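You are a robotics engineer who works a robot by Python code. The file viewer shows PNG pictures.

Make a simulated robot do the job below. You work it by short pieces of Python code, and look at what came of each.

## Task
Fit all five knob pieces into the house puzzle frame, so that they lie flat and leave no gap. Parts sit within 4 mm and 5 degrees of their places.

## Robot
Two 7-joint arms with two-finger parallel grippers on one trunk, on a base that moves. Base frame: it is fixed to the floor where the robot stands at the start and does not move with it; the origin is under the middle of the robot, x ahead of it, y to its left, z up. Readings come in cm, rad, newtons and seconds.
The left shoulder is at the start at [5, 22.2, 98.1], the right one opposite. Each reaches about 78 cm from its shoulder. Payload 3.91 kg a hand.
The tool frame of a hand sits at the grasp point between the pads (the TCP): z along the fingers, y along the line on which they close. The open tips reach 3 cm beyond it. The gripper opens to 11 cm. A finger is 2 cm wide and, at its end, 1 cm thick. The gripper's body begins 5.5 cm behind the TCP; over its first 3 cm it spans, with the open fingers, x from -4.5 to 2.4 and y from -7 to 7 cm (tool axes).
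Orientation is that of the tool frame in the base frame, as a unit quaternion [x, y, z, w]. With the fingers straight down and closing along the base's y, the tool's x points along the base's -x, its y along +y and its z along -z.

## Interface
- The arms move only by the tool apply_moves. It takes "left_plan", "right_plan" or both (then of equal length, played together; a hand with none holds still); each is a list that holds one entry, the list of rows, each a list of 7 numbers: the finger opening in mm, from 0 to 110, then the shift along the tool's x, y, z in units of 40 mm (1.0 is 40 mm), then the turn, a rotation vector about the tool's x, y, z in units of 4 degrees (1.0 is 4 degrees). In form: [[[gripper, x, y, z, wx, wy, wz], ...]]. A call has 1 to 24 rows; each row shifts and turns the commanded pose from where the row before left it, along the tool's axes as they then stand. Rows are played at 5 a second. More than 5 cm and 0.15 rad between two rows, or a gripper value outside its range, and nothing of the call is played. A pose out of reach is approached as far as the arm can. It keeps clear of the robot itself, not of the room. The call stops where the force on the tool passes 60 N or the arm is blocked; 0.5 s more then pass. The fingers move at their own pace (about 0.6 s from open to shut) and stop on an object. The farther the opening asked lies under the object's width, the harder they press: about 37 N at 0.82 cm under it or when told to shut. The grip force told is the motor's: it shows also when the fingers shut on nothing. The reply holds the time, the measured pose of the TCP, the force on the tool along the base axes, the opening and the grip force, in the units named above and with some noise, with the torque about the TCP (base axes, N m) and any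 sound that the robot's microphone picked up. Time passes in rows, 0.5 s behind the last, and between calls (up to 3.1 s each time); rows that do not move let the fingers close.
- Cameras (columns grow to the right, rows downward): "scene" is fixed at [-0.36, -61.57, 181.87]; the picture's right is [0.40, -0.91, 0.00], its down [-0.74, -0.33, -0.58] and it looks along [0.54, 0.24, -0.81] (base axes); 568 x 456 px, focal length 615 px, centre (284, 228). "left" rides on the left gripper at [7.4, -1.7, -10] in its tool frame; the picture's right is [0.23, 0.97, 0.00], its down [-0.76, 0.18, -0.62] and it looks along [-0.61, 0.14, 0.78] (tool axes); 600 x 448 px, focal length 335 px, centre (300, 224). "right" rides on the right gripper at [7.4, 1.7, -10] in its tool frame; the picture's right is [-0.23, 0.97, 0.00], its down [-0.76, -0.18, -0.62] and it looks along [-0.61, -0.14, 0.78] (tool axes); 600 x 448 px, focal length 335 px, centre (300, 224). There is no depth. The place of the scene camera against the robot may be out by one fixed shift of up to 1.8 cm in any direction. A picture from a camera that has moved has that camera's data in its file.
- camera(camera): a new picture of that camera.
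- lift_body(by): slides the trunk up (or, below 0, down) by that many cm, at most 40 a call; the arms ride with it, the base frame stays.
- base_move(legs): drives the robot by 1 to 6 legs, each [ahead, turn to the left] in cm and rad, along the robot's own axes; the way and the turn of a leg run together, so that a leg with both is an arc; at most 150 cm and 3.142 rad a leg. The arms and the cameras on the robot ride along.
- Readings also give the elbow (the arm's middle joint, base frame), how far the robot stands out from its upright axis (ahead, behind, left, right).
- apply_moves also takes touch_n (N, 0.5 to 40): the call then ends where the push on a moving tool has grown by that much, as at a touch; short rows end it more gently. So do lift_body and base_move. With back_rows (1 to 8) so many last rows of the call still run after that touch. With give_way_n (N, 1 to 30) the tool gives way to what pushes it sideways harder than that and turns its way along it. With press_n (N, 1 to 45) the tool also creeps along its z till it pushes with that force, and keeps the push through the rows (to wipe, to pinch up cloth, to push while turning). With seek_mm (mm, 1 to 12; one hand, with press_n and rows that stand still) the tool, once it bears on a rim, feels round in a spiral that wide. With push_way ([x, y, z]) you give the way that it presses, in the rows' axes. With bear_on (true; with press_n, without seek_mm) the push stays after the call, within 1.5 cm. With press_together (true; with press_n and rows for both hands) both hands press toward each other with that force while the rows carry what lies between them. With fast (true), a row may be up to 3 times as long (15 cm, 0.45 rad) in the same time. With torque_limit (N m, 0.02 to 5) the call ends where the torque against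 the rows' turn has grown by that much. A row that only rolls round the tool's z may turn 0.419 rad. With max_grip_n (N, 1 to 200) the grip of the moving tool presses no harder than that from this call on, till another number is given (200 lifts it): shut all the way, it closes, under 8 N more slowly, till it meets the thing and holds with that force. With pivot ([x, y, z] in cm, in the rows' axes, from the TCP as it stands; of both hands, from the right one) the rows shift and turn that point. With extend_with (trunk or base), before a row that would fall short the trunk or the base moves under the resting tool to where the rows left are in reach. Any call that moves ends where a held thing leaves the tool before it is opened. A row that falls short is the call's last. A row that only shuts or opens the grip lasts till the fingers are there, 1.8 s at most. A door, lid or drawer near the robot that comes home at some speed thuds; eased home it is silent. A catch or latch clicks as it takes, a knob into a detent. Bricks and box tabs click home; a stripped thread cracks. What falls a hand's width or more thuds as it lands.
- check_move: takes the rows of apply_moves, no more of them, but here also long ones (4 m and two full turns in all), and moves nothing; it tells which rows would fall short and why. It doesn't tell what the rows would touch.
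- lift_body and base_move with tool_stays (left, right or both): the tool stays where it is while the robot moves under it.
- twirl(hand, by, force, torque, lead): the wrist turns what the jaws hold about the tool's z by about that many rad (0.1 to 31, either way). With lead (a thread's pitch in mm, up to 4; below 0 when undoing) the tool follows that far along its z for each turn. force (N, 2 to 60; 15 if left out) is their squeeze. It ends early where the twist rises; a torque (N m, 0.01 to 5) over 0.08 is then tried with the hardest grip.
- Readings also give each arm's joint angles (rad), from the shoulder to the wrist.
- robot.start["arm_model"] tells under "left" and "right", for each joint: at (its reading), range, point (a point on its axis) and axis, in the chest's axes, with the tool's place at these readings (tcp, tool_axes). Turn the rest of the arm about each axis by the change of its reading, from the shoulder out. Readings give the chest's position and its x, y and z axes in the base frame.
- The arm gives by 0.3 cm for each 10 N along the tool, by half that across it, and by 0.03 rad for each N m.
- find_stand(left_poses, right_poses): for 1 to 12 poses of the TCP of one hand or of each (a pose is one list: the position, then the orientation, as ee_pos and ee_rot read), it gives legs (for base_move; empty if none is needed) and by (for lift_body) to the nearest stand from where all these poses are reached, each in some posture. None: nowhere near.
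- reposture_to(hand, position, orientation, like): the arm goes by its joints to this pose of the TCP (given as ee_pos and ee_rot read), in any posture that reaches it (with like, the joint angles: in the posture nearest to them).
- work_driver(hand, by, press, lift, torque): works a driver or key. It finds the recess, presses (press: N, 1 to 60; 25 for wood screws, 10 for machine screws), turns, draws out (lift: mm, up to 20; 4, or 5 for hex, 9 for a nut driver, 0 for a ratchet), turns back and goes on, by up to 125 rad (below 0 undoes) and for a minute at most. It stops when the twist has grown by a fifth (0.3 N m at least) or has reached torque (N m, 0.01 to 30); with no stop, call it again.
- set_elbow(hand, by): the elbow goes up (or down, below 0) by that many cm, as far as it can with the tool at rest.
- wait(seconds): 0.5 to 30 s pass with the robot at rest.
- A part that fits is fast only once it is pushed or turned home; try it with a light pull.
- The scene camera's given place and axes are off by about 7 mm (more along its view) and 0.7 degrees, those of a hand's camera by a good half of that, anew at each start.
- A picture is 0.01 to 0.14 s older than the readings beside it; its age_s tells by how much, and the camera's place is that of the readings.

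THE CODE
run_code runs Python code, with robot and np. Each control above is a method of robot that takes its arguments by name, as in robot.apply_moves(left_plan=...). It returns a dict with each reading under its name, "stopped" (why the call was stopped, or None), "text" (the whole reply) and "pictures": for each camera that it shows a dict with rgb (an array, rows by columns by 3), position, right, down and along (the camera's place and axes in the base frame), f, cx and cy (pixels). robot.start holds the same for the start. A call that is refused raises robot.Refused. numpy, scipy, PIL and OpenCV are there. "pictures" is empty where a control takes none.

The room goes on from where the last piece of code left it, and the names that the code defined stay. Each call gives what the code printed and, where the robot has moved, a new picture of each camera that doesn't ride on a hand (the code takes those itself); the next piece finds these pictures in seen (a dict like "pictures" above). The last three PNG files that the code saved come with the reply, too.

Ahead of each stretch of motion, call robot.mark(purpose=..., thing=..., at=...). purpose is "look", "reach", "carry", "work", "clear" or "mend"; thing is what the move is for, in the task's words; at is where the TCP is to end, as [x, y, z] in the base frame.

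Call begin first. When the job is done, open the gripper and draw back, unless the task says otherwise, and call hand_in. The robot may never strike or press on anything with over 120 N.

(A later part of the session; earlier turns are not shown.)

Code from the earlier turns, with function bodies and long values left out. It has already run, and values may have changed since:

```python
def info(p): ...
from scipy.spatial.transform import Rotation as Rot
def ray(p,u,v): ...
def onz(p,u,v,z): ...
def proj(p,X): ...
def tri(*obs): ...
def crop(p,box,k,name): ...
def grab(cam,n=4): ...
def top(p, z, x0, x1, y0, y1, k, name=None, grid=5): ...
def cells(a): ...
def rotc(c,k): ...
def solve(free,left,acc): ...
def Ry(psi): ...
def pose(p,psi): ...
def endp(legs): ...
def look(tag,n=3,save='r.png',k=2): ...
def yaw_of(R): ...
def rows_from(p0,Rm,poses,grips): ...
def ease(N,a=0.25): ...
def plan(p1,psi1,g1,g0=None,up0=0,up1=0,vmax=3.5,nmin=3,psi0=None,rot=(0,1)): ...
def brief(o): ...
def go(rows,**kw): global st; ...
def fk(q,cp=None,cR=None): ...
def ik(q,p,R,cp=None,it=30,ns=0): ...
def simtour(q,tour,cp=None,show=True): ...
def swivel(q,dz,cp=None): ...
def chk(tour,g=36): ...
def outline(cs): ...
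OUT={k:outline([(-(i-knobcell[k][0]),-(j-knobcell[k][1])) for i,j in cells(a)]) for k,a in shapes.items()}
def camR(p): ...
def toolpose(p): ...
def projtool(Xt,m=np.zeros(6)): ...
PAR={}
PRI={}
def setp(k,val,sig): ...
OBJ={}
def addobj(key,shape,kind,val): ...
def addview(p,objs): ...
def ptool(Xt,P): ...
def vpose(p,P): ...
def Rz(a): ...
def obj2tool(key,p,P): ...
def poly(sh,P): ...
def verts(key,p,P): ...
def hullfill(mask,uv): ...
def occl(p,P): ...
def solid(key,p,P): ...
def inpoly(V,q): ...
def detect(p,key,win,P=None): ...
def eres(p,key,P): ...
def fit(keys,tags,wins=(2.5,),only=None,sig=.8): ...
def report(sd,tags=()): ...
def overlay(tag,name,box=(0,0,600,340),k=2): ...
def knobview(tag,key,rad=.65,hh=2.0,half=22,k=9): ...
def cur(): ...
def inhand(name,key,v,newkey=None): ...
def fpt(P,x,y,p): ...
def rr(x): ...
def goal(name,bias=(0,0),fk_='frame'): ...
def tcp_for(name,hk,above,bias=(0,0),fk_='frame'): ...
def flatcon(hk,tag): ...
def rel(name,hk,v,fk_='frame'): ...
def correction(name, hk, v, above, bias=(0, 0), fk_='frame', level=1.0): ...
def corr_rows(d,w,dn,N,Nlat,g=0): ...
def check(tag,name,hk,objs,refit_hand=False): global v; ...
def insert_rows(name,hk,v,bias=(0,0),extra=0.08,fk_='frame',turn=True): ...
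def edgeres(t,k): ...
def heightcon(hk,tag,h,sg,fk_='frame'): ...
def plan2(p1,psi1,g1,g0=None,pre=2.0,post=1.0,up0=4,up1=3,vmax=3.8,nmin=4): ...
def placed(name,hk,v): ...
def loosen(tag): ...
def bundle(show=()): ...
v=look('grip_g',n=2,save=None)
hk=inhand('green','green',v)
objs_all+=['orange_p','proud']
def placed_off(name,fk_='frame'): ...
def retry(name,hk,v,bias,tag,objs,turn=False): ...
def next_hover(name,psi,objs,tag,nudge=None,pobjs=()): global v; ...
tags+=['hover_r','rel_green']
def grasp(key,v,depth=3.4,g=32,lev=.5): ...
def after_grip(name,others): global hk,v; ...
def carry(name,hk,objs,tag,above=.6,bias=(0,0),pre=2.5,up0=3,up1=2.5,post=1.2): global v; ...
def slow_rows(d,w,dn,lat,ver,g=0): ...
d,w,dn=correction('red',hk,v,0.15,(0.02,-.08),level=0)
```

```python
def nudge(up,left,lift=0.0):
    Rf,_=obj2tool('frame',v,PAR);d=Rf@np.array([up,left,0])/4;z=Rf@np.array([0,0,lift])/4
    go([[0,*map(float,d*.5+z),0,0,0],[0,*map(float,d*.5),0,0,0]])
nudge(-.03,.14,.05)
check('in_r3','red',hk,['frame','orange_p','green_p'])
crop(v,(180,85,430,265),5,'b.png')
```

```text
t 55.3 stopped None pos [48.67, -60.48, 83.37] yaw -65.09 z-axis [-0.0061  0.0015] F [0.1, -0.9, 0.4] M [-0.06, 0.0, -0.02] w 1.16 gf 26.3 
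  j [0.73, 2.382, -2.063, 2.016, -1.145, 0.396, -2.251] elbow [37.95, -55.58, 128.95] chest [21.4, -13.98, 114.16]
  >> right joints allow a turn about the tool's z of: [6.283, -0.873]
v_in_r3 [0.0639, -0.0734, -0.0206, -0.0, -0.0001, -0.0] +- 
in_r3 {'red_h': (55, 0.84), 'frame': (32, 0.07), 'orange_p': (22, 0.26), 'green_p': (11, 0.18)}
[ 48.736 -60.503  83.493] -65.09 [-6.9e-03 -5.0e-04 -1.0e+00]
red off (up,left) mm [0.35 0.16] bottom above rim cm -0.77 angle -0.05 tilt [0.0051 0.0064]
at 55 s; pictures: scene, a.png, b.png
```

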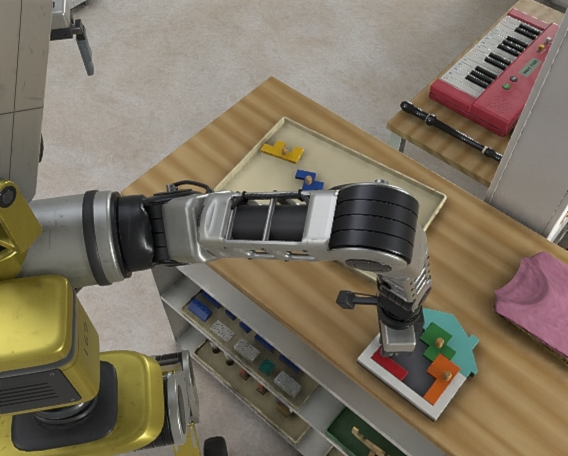

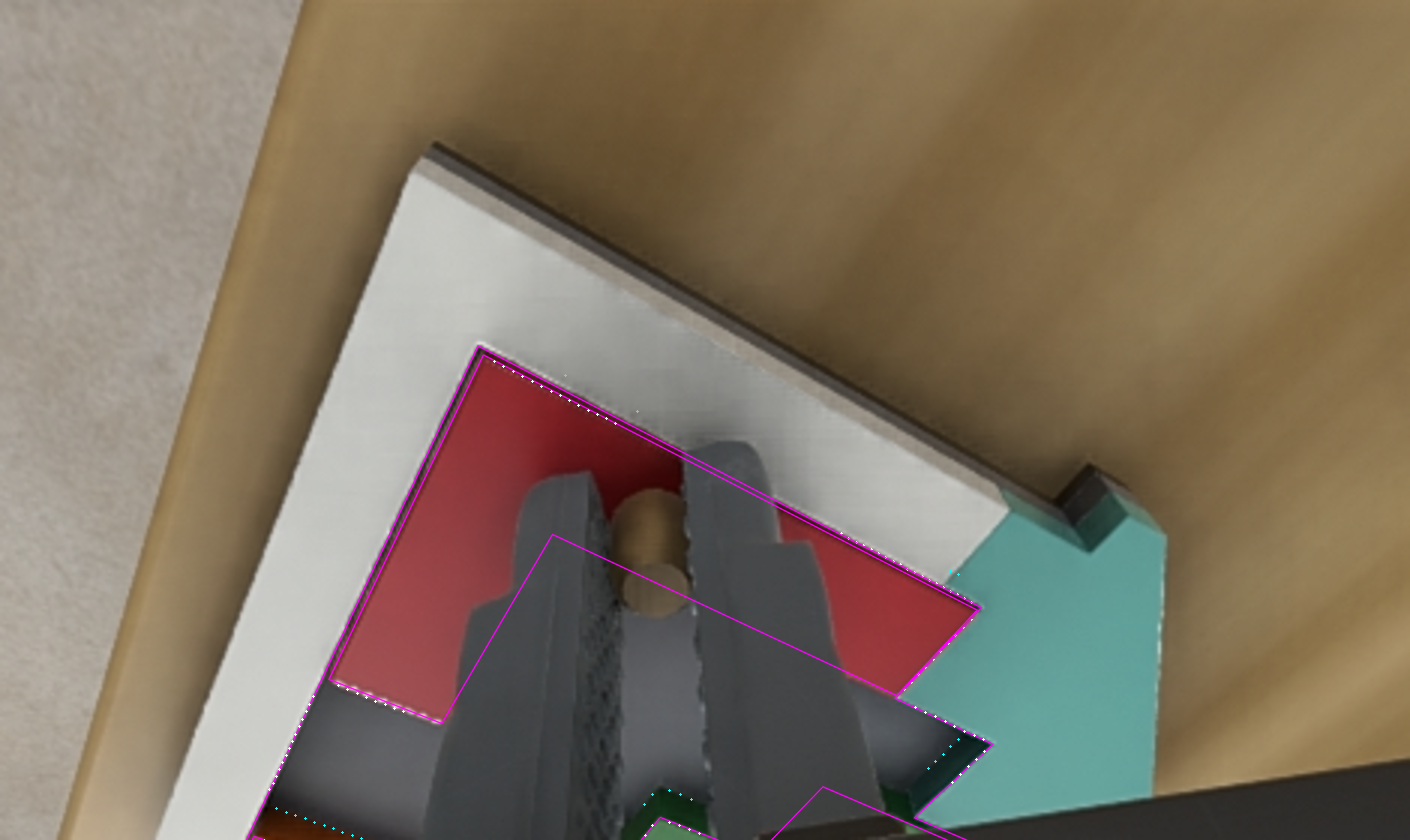

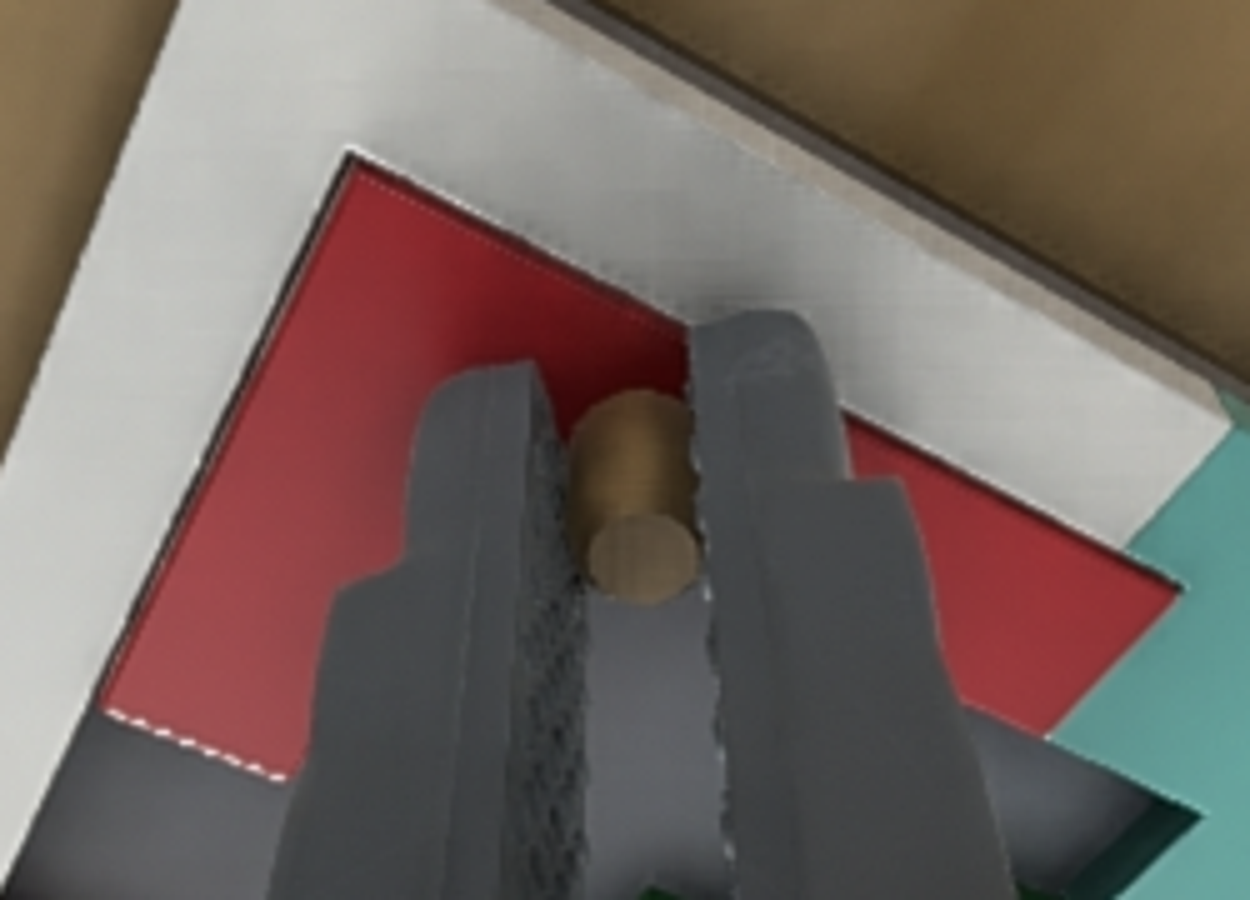

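```python
print(chk([([48.8,-60.6,88],-65),([84.6,-25.3,87],15),([84.6,-25.3,82.7],15),([84.6,-25.3,87],15),([50.2,-63.5,88],-91),([50.2,-63.5,83.4],-91),([50.2,-63.5,88],-91),([79,-33.4,87],-55),([79,-33.4,82.7],-55),([79,-33.4,87],-55),([46.8,-67,88],-82),([46.8,-67,83.4],-82)]))
rv=next_hover('yellow',15,['yellow','blue'],'hover_y',nudge=(-.05,0.01),pobjs=['orange_p','green_p'])
```

```text
every row is in reach
19 every row is in reach
t 56.2 stopped None pos [48.65, -60.45, 83.41] yaw -64.93 z-axis [-0.0061  0.0015] F [-0.9, -0.7, 0.4] M [0.03, -0.01, -0.03] w 2.57 gf 0.1 
  j [0.726, 2.381, -2.063, 2.019, -1.147, 0.393, -2.25] elbow [37.83, -55.74, 128.98] chest [21.39, -13.98, 114.16]
  >> right_mean force: [-0.07, -0.39, -0.2]
  >> right joints allow a turn about the tool's z of: [6.283, -0.873]
red placed off mm [0.24 1.54] deg -0.10
t 60.4 stopped None pos [84.57, -25.27, 85.25] yaw 14.59 z-axis [0.002  0.0003] F [0.4, -0.6, 0.1] M [-0.02, 0.01, 0.04] w 3.28 gf 0.1 
  j [0.764, 1.014, -0.682, 1.363, -1.99, 1.637, -2.662] elbow [61.87, -43.14, 102.96] chest [21.4, -13.98, 114.16]
  >> right joints allow a turn about the tool's z of: [5.934, -0.349]
at 60 s; pictures: scene, a.png, b.png
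```

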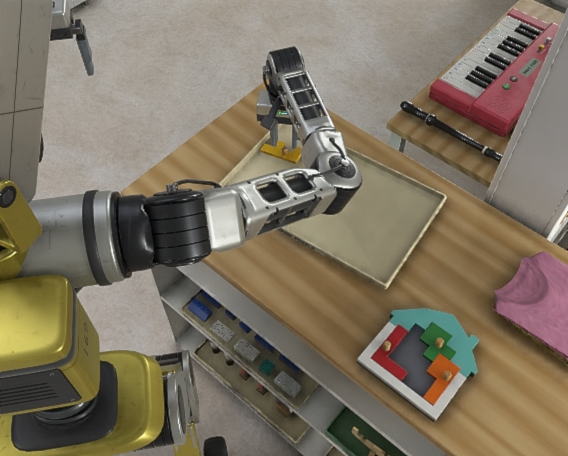

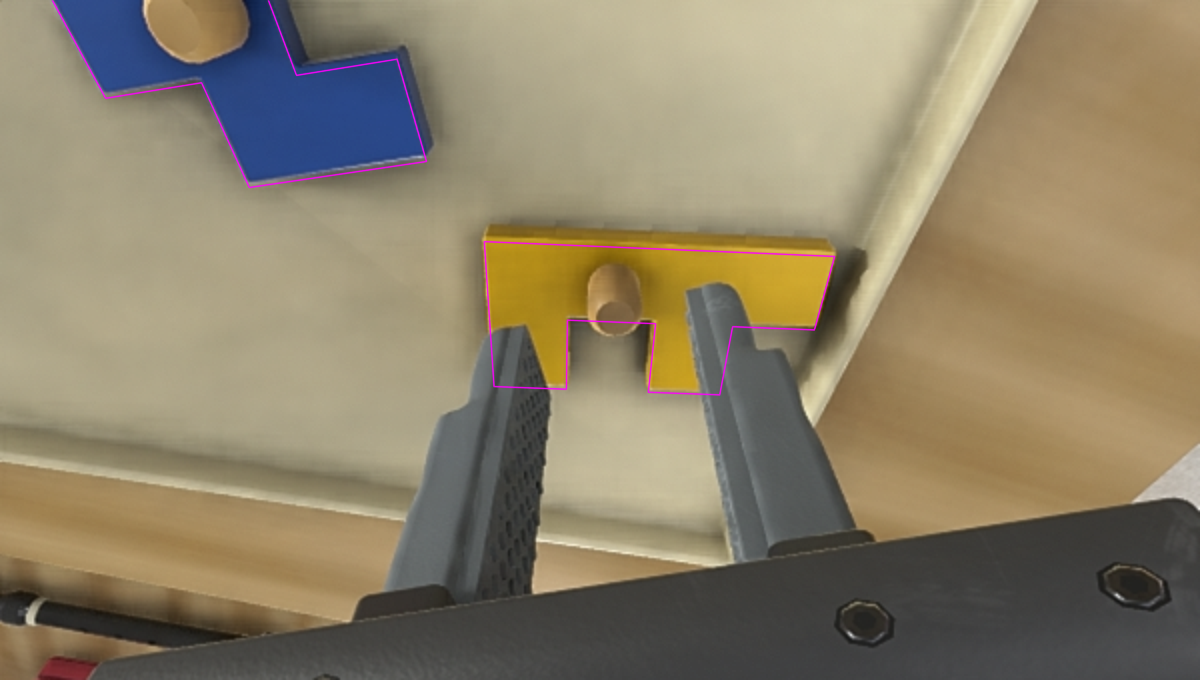

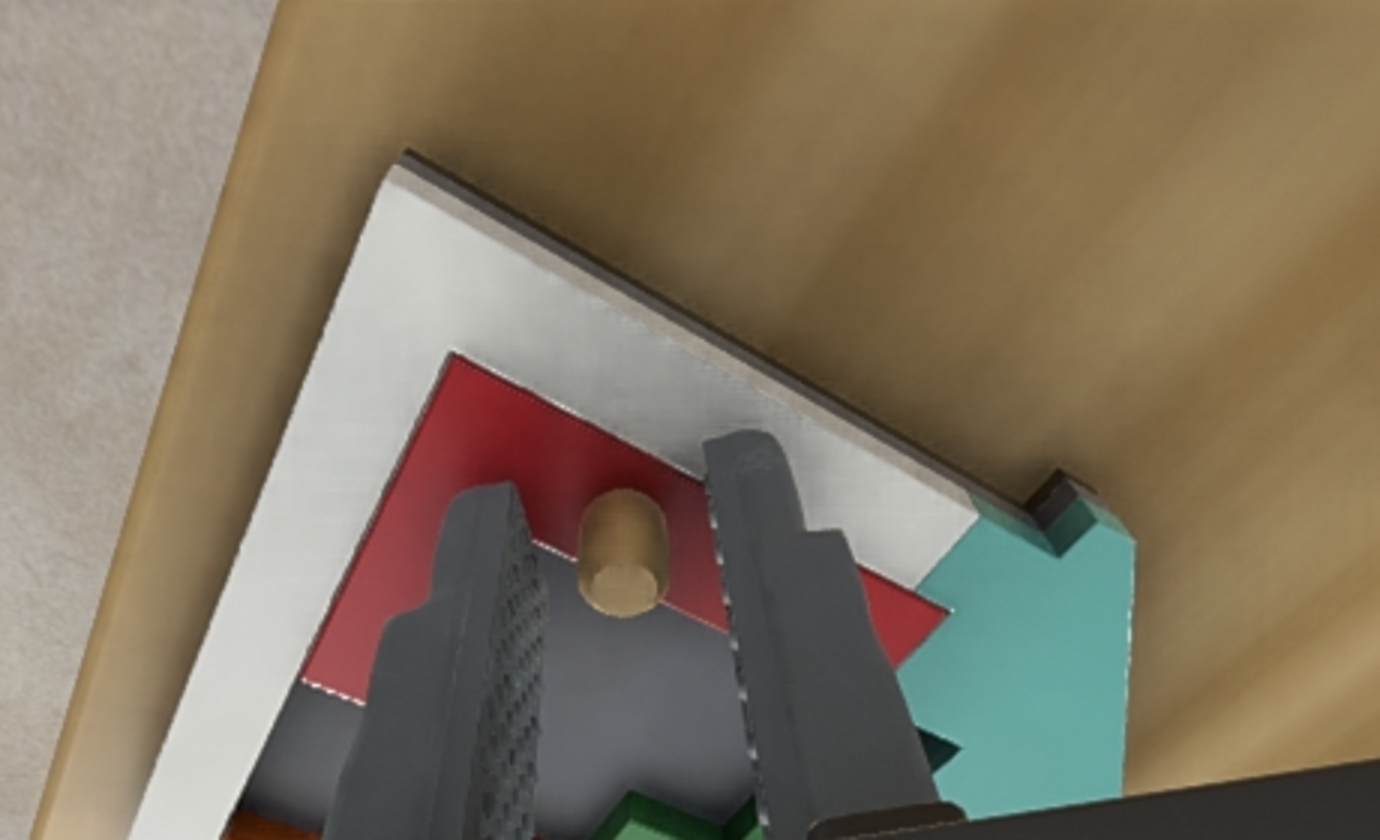

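```python
gp,ga=goal('red',(0.0,0.055));PAR['red_p']=np.array([gp[0],gp[1],ga]);PRI['red_p']=(PAR['red_p'].copy(),np.array([.04,.03,.3]))
_detect=detect
def detect(p,key,win,P=None):
    _detect(p,key,win,P);P=P or PAR;E=p['E'][key]
    if OBJ[key][1]=='placed' and 'frame' in p['objs'] and len(E):
        p['E'][key]=E[inpoly(verts('frame',p,P)[0],E[:,3:])>4.5]
fit(['v_hover_y','yellow'],['hover_y'],(4,2));tags+=['hover_y']
bundle(['m','ztray','zframe','g','yellow','blue'])
print(obj2tool('yellow',v,PAR)[1])
grasp('yellow',v);after_grip('yellow',['blue'])
```

```text
m [0.0035, -0.2636, 0.1065, 0.0033, -0.0059, 0.0019] +- [0.032, 0.018, 0.064, 0.001, 0.001, 0.001]
ztray [79.3433] +- [0.064]
zframe [80.0574] +- [0.064]
g [0.0666] +- [0.002]
yellow [84.5943, -25.361, -1.1134] +- [0.034, 0.038, 0.121]
blue [78.981, -33.4138, 9.4087] +- [0.027, 0.028, 0.122]
[0.11028    0.05460244 6.03313558]
t 62.2 stopped None pos [84.59, -25.35, 82.68] yaw 14.59 z-axis [0.002  0.0003] F [0.3, 0.5, 0.3] M [0.02, 0.03, 0.03] w 1.14 gf 25.8 
  j [0.728, 0.997, -0.7, 1.333, -2.004, 1.576, -2.67] elbow [61.87, -43.23, 102.43] chest [21.39, -13.98, 114.16]
  >> right_mean force: [-0.22, 0.06, 0.0]
  >> right joints allow a turn about the tool's z of: [6.109, -0.349]
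yellow_h [0.0109, -0.0221, -15.5855, 3.3708, -0.0007, -0.0121] +- [0.015, 0.023, 0.372, 0.041, 0.014, 0.008]
grip_yellow {'yellow_h': (155, 0.12), 'blue': (167, 0.17)}
yellow_h [0.0035, -0.0225, -15.6218, 3.3883, 0.0011, -0.0005] +- [0.022, 0.012, 0.126, 0.063, 0.003, 0.003]
ztray [79.3401] +- [0.063]
[ 84.642 -25.331  82.675] 14.625632166948787 [ 3.30077656e-03  5.82894629e-04 -9.99994383e-01]
at 62 s; pictures: scene, a.png
```

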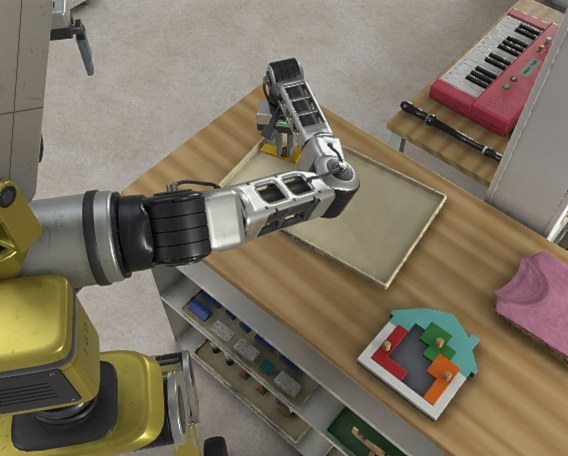

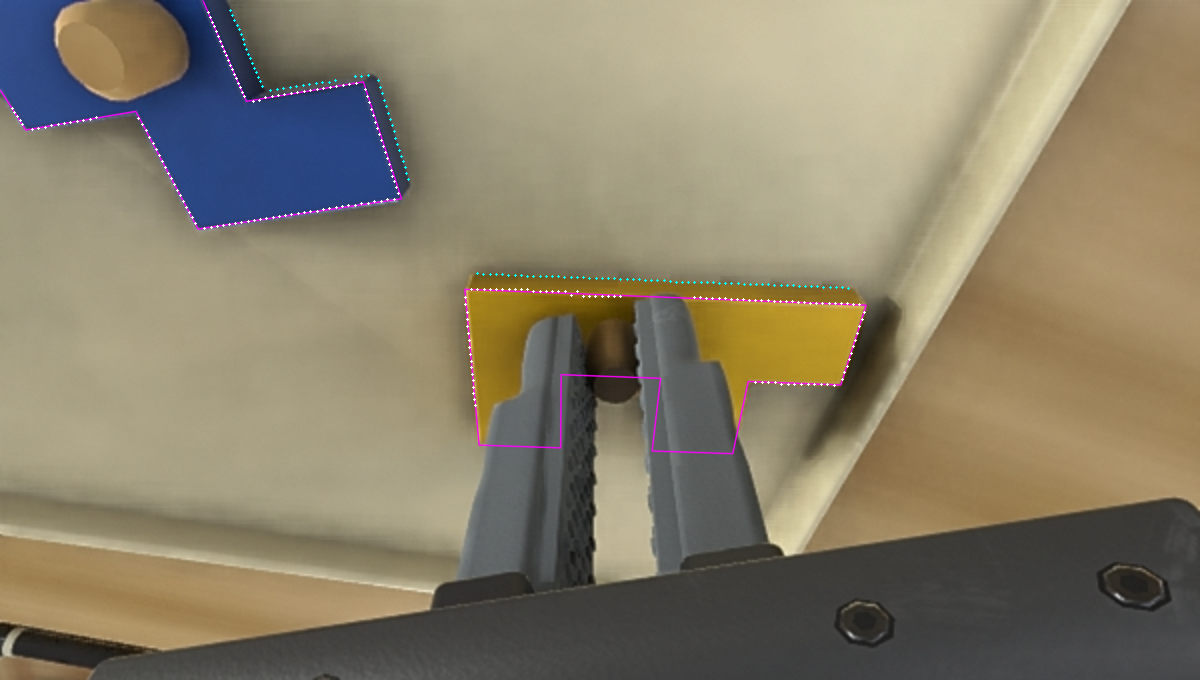

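```python
plan2.__defaults__=(None,2.0,1.0,4,3,4.2,4)
carry('yellow',hk,['frame','orange_p','green_p','red_p'],'over_y',above=.6,bias=(-.02,-.04),pre=2.8,up0=4,up1=3,post=1.6)
```

```text
[ 50.21 -63.52  85.78] -91.73772043389141
22 every row is in reach
t 66.9 stopped None pos [50.27, -63.65, 84.84] yaw -91.54 z-axis [0. 0.] F [0.3, 0.6, -0.7] M [0.03, 0.05, 0.02] w 1.14 gf 25.2 
  j [0.731, 2.388, -2.019, 1.894, -0.948, 0.49, -1.995] elbow [38.11, -55.55, 128.93] chest [21.4, -13.99, 114.16]
  >> right joints allow a turn about the tool's z of: [6.283, -1.222]
over_y {'yellow_h': (154, 0.24), 'frame': (53, 0.05), 'orange_p': (12, 0.5), 'red_p': (42, 0.2)}
yellow off (up,left) mm [ 1.69 -2.19] bottom above rim cm 0.77 angle 0.27 tilt [-0.0005  0.0022]
at 67 s; pictures: scene, a.png
```

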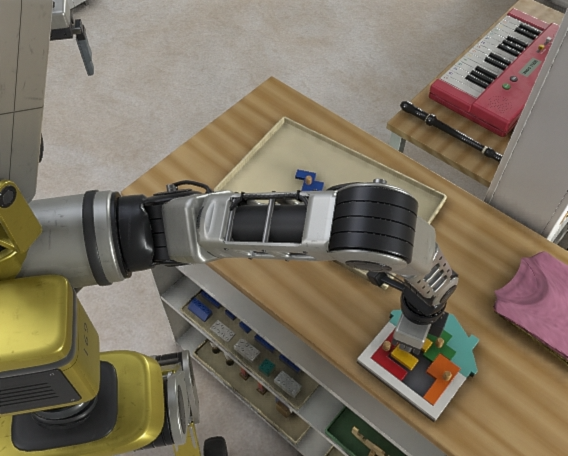

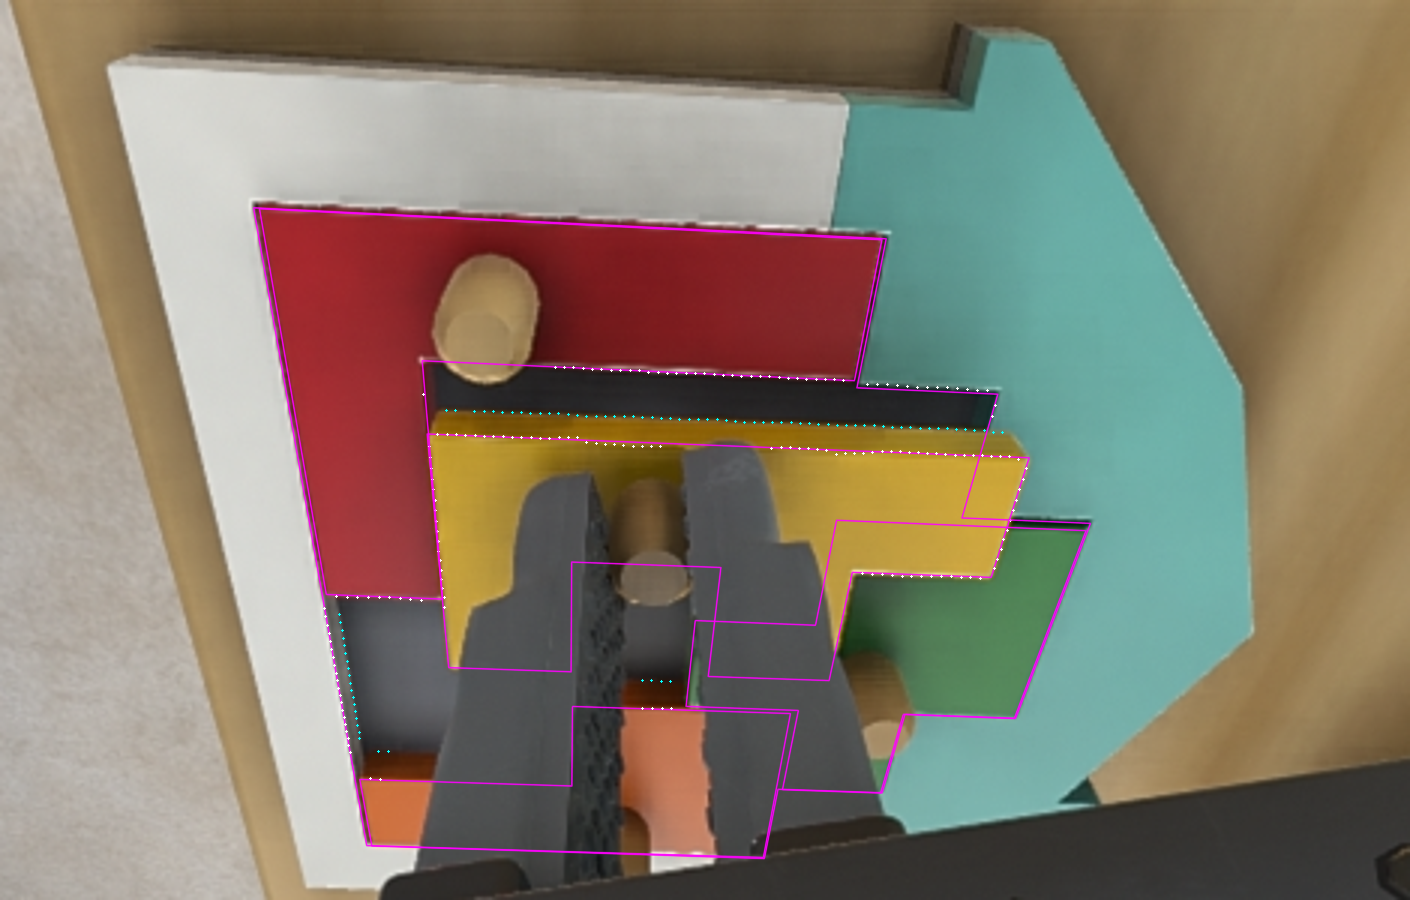

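```python
def detect(p,key,win,P=None):
    P=P or PAR;p['skipadj']=not(key=='frame' and p.get('walls'))
    _detect(p,key,win,P);E=p['E'][key]
    if OBJ[key][1]=='placed' and 'frame' in p['objs'] and len(E):
        p['E'][key]=E[inpoly(verts('frame',p,P)[0],E[:,3:])>4.5]
    if key=='frame' and p.get('walls') and len(E):
        V=OUT['frame'][0];bad=np.array([V[int(i)][1]<0 and V[int(j)][1]<0 for i,j in E[:,1:3]]);p['E'][key]=E[~bad]
v['walls']=True;PRI['v_over_y'][1][:2]=.15
sd=fit(['v_over_y','red_p'],['over_y'],(2,1.5));report(sd,['over_y']);placed_off('red');rel('yellow',hk,v)
for k in v['objs']:
    if len(v['E'][k]):edgeres('over_y',k)
print(v['tp'][0]);overlay('over_y','a.png',(160,50,480,300),4)
```

```text
v_over_y [-0.0536, -0.0147, -0.0278, -0.0002, -0.0003, -0.0001] +- 
red_p [48.7626, -60.7097, 72.6357] +- [0.023, 0.012, 0.165]
over_y {'yellow_h': (154, 0.24), 'frame': (212, 0.09), 'orange_p': (12, 0.08), 'red_p': (42, 0.16)}
red placed off mm [-0.14  0.11] deg -0.00
yellow off (up,left) mm [ 1.59 -2.9 ] bottom above rim cm 0.74 angle 0.30 tilt [-0.0006  0.002 ]
over_y yellow_h [(0, [-0.5, -1.5], 17, 0.44), (0, [0.5, 1.5], 13, -0.42), (0, [0.5, 2.5], 11, -0.27), (0, [-0.5, 2.5], 53, -0.02), (1, [-0.5, 2.5], 60, -0.17)]
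over_y frame [(0, [3.0, -1.0], 21, 0.09), (0, [3.0, 1.0], 6, -0.06), (0, [2.0, 1.0], 2, 0.18), (0, [2.0, 2.0], 13, -0.06), (0, [1.0, 2.0], 14, -0.13), (0, [1.0, 3.0], 68, -0.01), (0, [-3.0, 3.0], 70, 0.0), (1, [-3.0, 3.0], 18, 0.07)]
over_y orange_p [(0, [1.5, 1.5], 4, 0.22), (0, [-0.5, 0.5], 2, 0.22), (1, [1.5, 1.5], 4, 0.05), (1, [-0.5, 0.5], 2, -0.04)]
over_y red_p [(0, [-2.5, 0.5], 2, 0.15), (0, [-0.5, 0.5], 32, -0.02), (0, [-2.5, 1.5], 8, -0.25)]
[ 50.36151715 -63.78941107  85.04313146]
at 67 s; pictures: a.png
```

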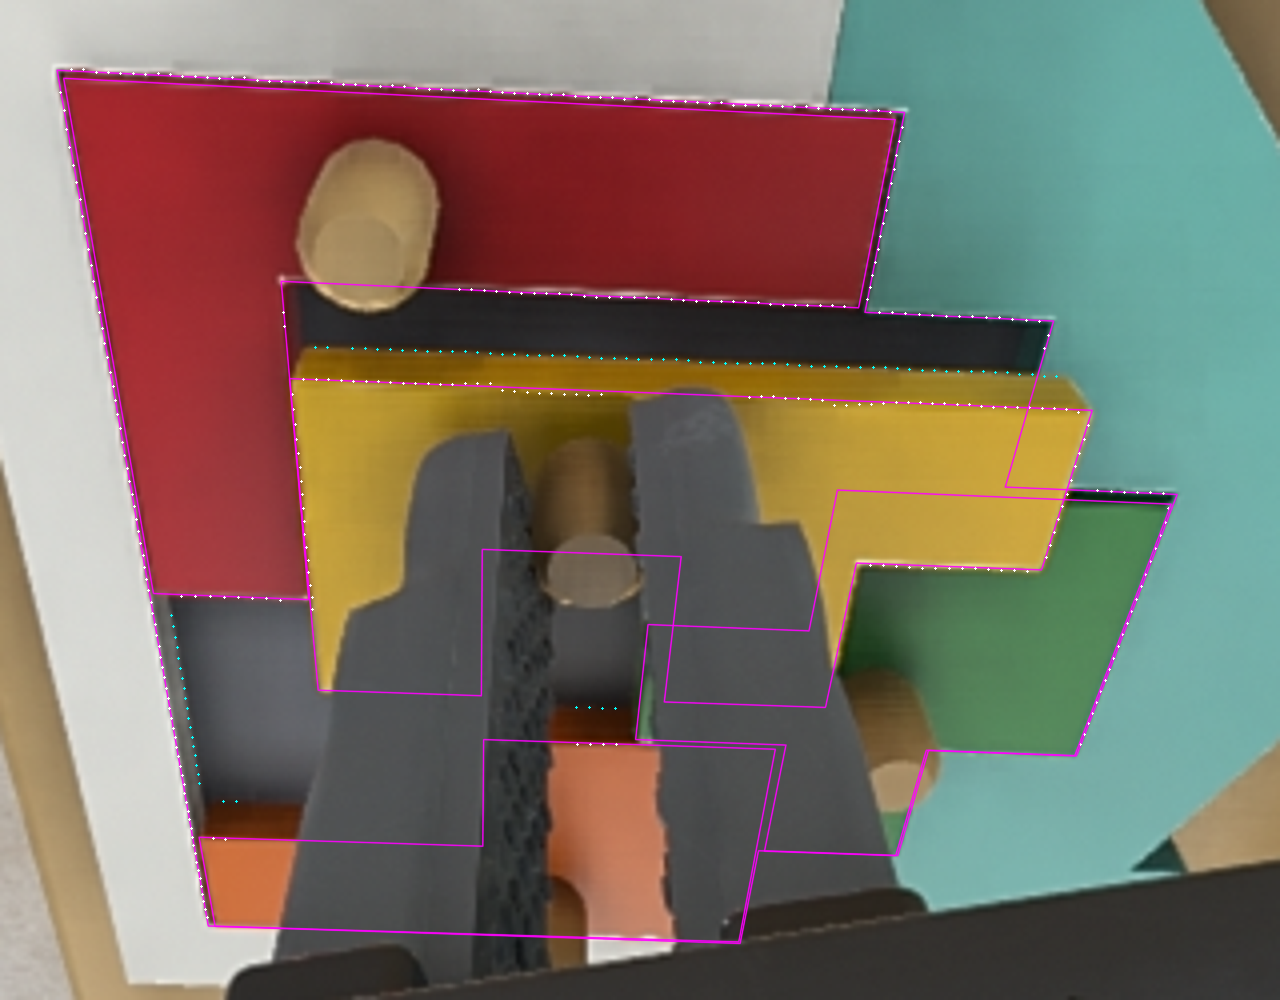

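```python
tags.append('over_y');objs_all.append('red_p');bundle([hk,'frame','zframe']);rel('yellow',hk,v)
for n_ in('red','green','orange'):placed_off(n_)
def check(tag,name,hk,objs):
    global v
    v=look(tag,n=2,save=None);addview(v,[hk]+objs);loosen(tag);PRI['v_'+tag][1][:2]=.15;v['walls']=True
    sd=fit(['v_'+tag],[tag],(4,2,1.5));report(sd,[tag])
    print(np.round(v['tp'][0],3),round(yaw_of(v['tp'][1]),2),np.round(v['tp'][1][:,2],4))
    overlay(tag,'a.png',(90,0,560,300),3);return rel(name,hk,v)
d,w,dn=correction('yellow',hk,v,0.15,(-.01,-.08),level=0);print(d,np.degrees(w))
go(slow_rows(d,w,dn,[.5,.9,1,1],[.25,.55,.82,1]))
PO=['frame','orange_p','green_p','red_p']
check('low_y','yellow',hk,PO)
```

```text
yellow_h [0.0102, -0.0105, -15.6105, 3.3731, 0.0016, -0.0003] +- [0.02, 0.011, 0.108, 0.061, 0.003, 0.003]
frame [50.2887, -66.9361, -17.3641] +- [0.02, 0.022, 0.058]
zframe [80.0959] +- [0.062]
yellow off (up,left) mm [ 1.68 -2.91] bottom above rim cm 0.74 angle 0.31 tilt [-0.0009  0.0018]
red placed off mm [-0.1  0.2] deg 0.02
green placed off mm [ 0.37 -0.42] deg -0.05
orange placed off mm [ 0.44 -0.08] deg 0.24
[ 0.25297444 -0.11276057  0.58492446] [-0.          0.          0.31374189]
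t 68.0 stopped None pos [50.22, -63.44, 84.23] yaw -92.11 z-axis [-0.0057  0.0001] F [-0.8, 0.3, 0.3] M [0.06, 0.01, 0.05] w 1.14 gf 24.9 
  j [0.728, 2.367, -2.033, 1.897, -0.951, 0.464, -1.974] elbow [38.26, -55.89, 128.36] chest [21.4, -13.98, 114.16]
  >> right joints allow a turn about the tool's z of: [6.283, -1.222]
v_low_y [-0.0334, -0.074, -0.1194, -0.0001, -0.0001, -0.0003] +- 
low_y {'yellow_h': (133, 0.24), 'frame': (199, 0.07), 'orange_p': (8, 0.29), 'red_p': (8, 0.12)}
[ 50.31  -63.388  84.459] -91.91 [-1.4e-03 -8.0e-04 -1.0e+00]
yellow off (up,left) mm [0.35 0.15] bottom above rim cm 0.06 angle -0.18 tilt [-0.0006  0.0011]
at 68 s; pictures: scene, a.png
```

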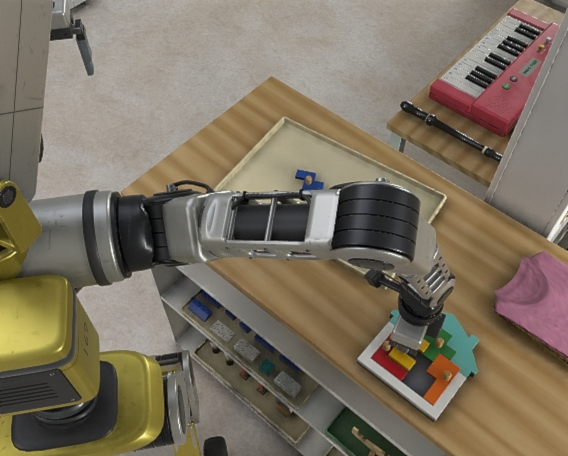

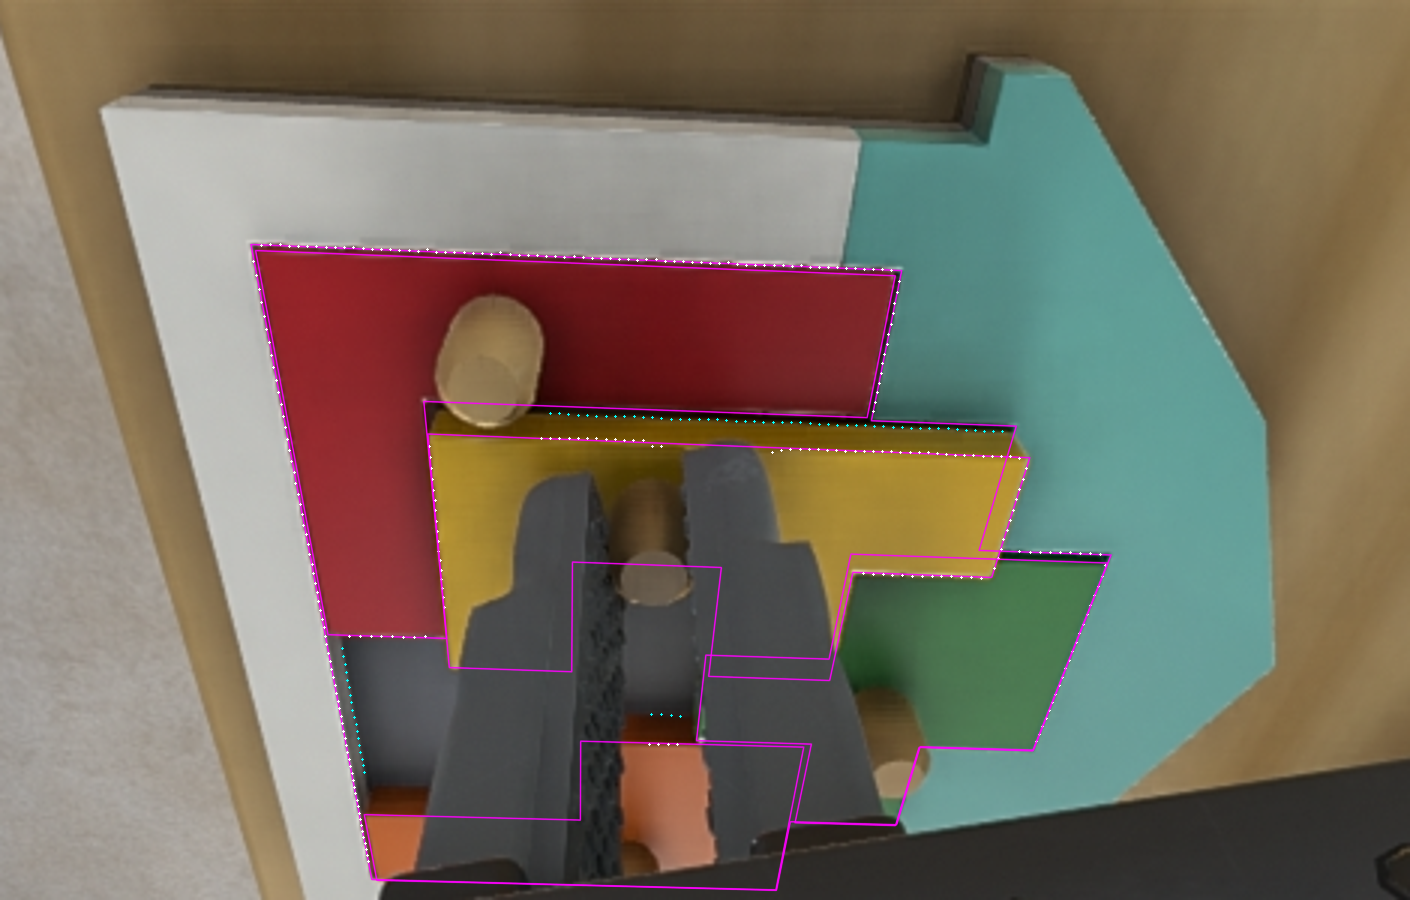

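```python
retry('yellow',hk,v,(-.015,-.02),'in_y',PO)
crop(v,(165,70,475,300),4,'b.png')
```

```text
[-2.04793892e-02 -5.72632534e-02  9.68661272e-05] 0.9131768717267181
t 70.2 stopped stopped in row 7 (right hand): the force on the tool changed by as much as was asked; the commanded pose now lies on the row's line, as far along as the tool got pos [50.08, -63.44, 83.54] yaw -92.11 z-axis [-0.0043 -0.0013] F [0.1, 0.8, 0.0] M [0.03, 0.02, -0.03] w 1.14 gf 25.0 
  j [0.737, 2.346, -2.056, 1.89, -0.956, 0.44, -1.97] elbow [38.78, -56.21, 128.21] chest [21.39, -13.98, 114.16]
  >> right joints allow a turn about the tool's z of: [6.283, -1.222]
  >> stopped in row 7 (right hand): the force on the tool changed by as much as was asked; the commanded pose now lies on the row's line, as far along as the tool got
v_in_y [0.0385, 0.0245, -0.0718, 0.0002, 0.0004, 0.0013] +- 
in_y {'yellow_h': (79, 0.28), 'frame': (201, 0.06), 'orange_p': (11, 0.14), 'red_p': (8, 0.09)}
[ 50.108 -63.491  83.612] -92.05 [ 2.0e-04 -1.6e-03 -1.0e+00]
yellow off (up,left) mm [-0.83 -0.28] bottom above rim cm -0.74 angle -0.22 tilt [-0.0019  0.0012]
at 70 s; pictures: scene, a.png, b.png
```

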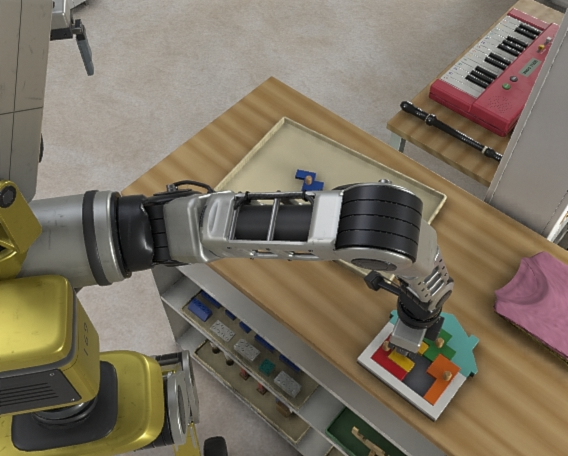

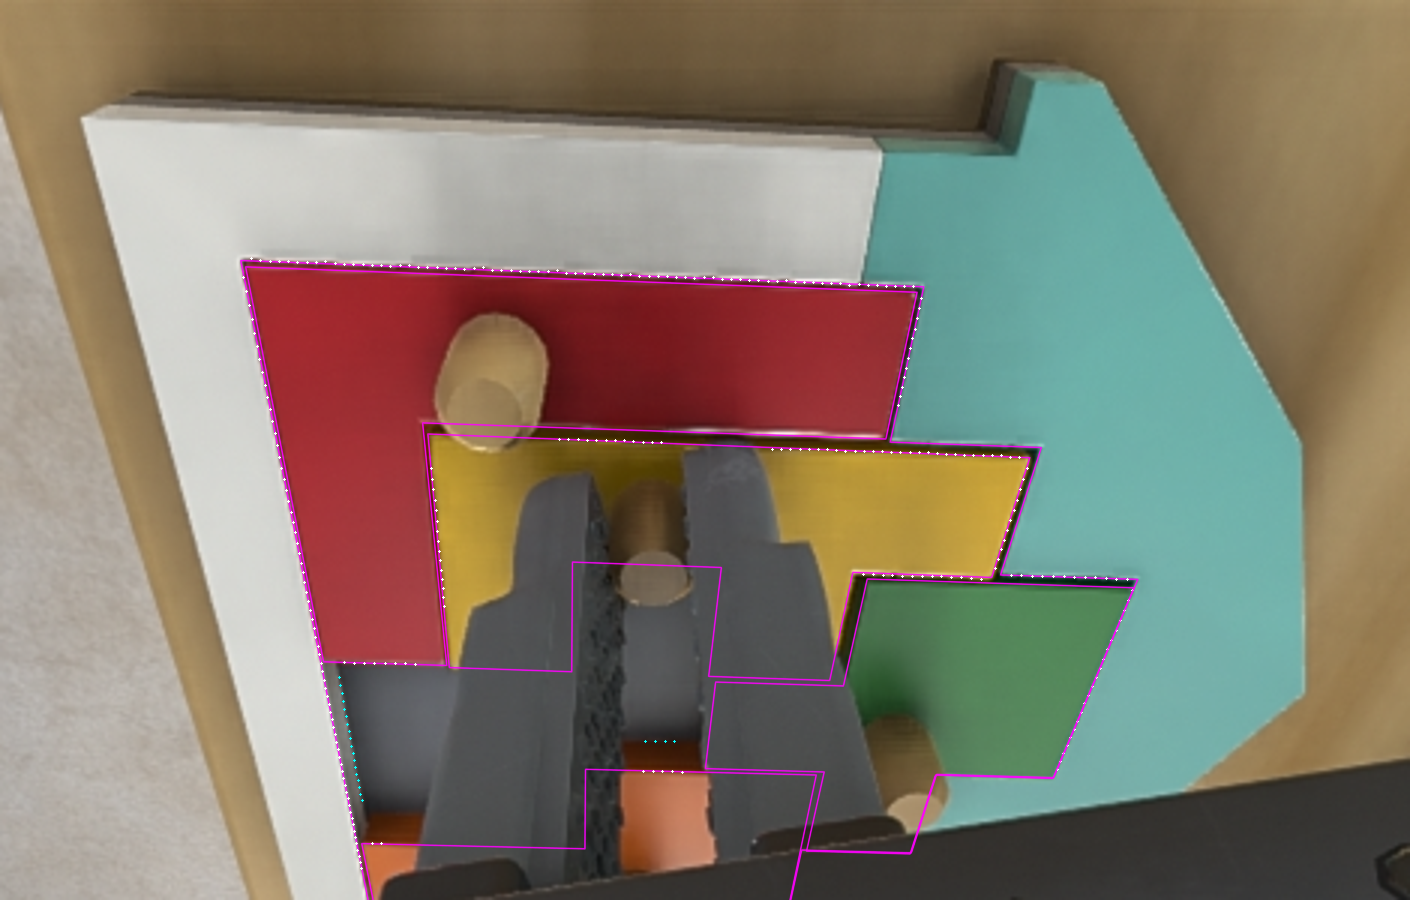

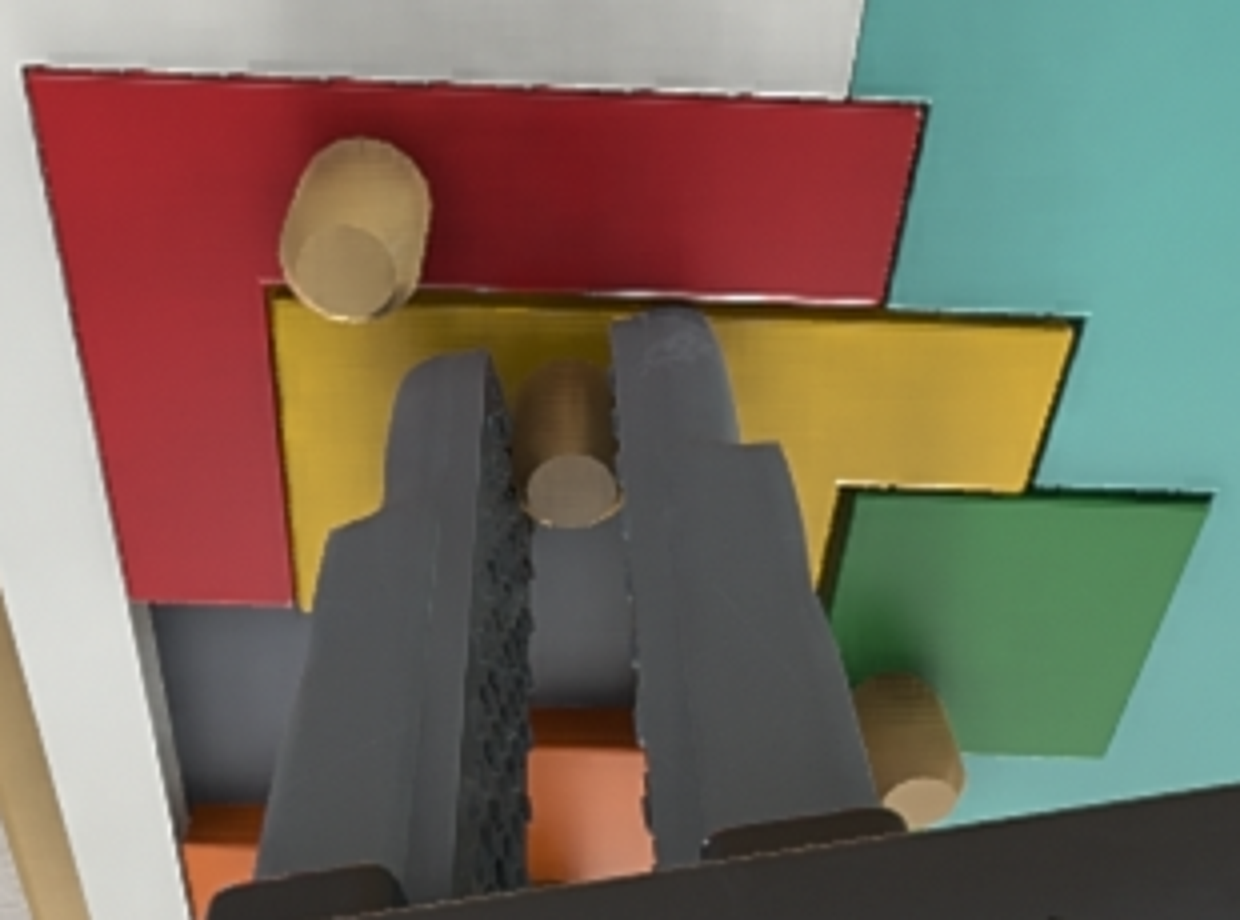

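```python
rv=next_hover('blue',-58,['blue'],'hover_b',nudge=(.10,0.04),pobjs=['orange_p','green_p','red_p'])
rv['walls']=True;PRI['v_'+rv['tag']][1][:2]=.15;fit(['v_'+rv['tag'],'yellow_p'],[rv['tag']],(3,2,1.5));placed_off('yellow');overlay(rv['tag'],'c.png',(165,70,475,300),4)
```

```text
15 every row is in reach
t 71.1 stopped None pos [50.22, -63.34, 83.57] yaw -92.11 z-axis [-0.0043 -0.0013] F [0.1, 0.1, 0.1] M [0.01, -0.02, -0.01] w 2.65 gf 0.0 
  j [0.735, 2.344, -2.053, 1.89, -0.956, 0.44, -1.969] elbow [38.68, -56.16, 128.01] chest [21.39, -13.98, 114.16]
  >> right_mean force: [-0.21, -0.22, 0.24]
  >> right joints allow a turn about the tool's z of: [6.283, -1.222]
yellow placed off mm [-0.82  0.25] deg -0.56
t 74.6 stopped None pos [78.8, -33.17, 85.16] yaw -57.74 z-axis [-0.0045  0.0002] F [-0.3, -1.0, 0.6] M [-0.01, -0.02, -0.03] w 3.26 gf 0.1 
  j [0.197, 1.269, -0.257, 1.658, -1.869, 1.553, -1.391] elbow [56.67, -51.16, 105.35] chest [21.45, -14.08, 114.22]
  >> right joints allow a turn about the tool's z of: [4.712, -1.571]
yellow placed off mm [-0.83 -0.28] deg -0.22
at 75 s; pictures: scene, a.png, b.png, c.png
```

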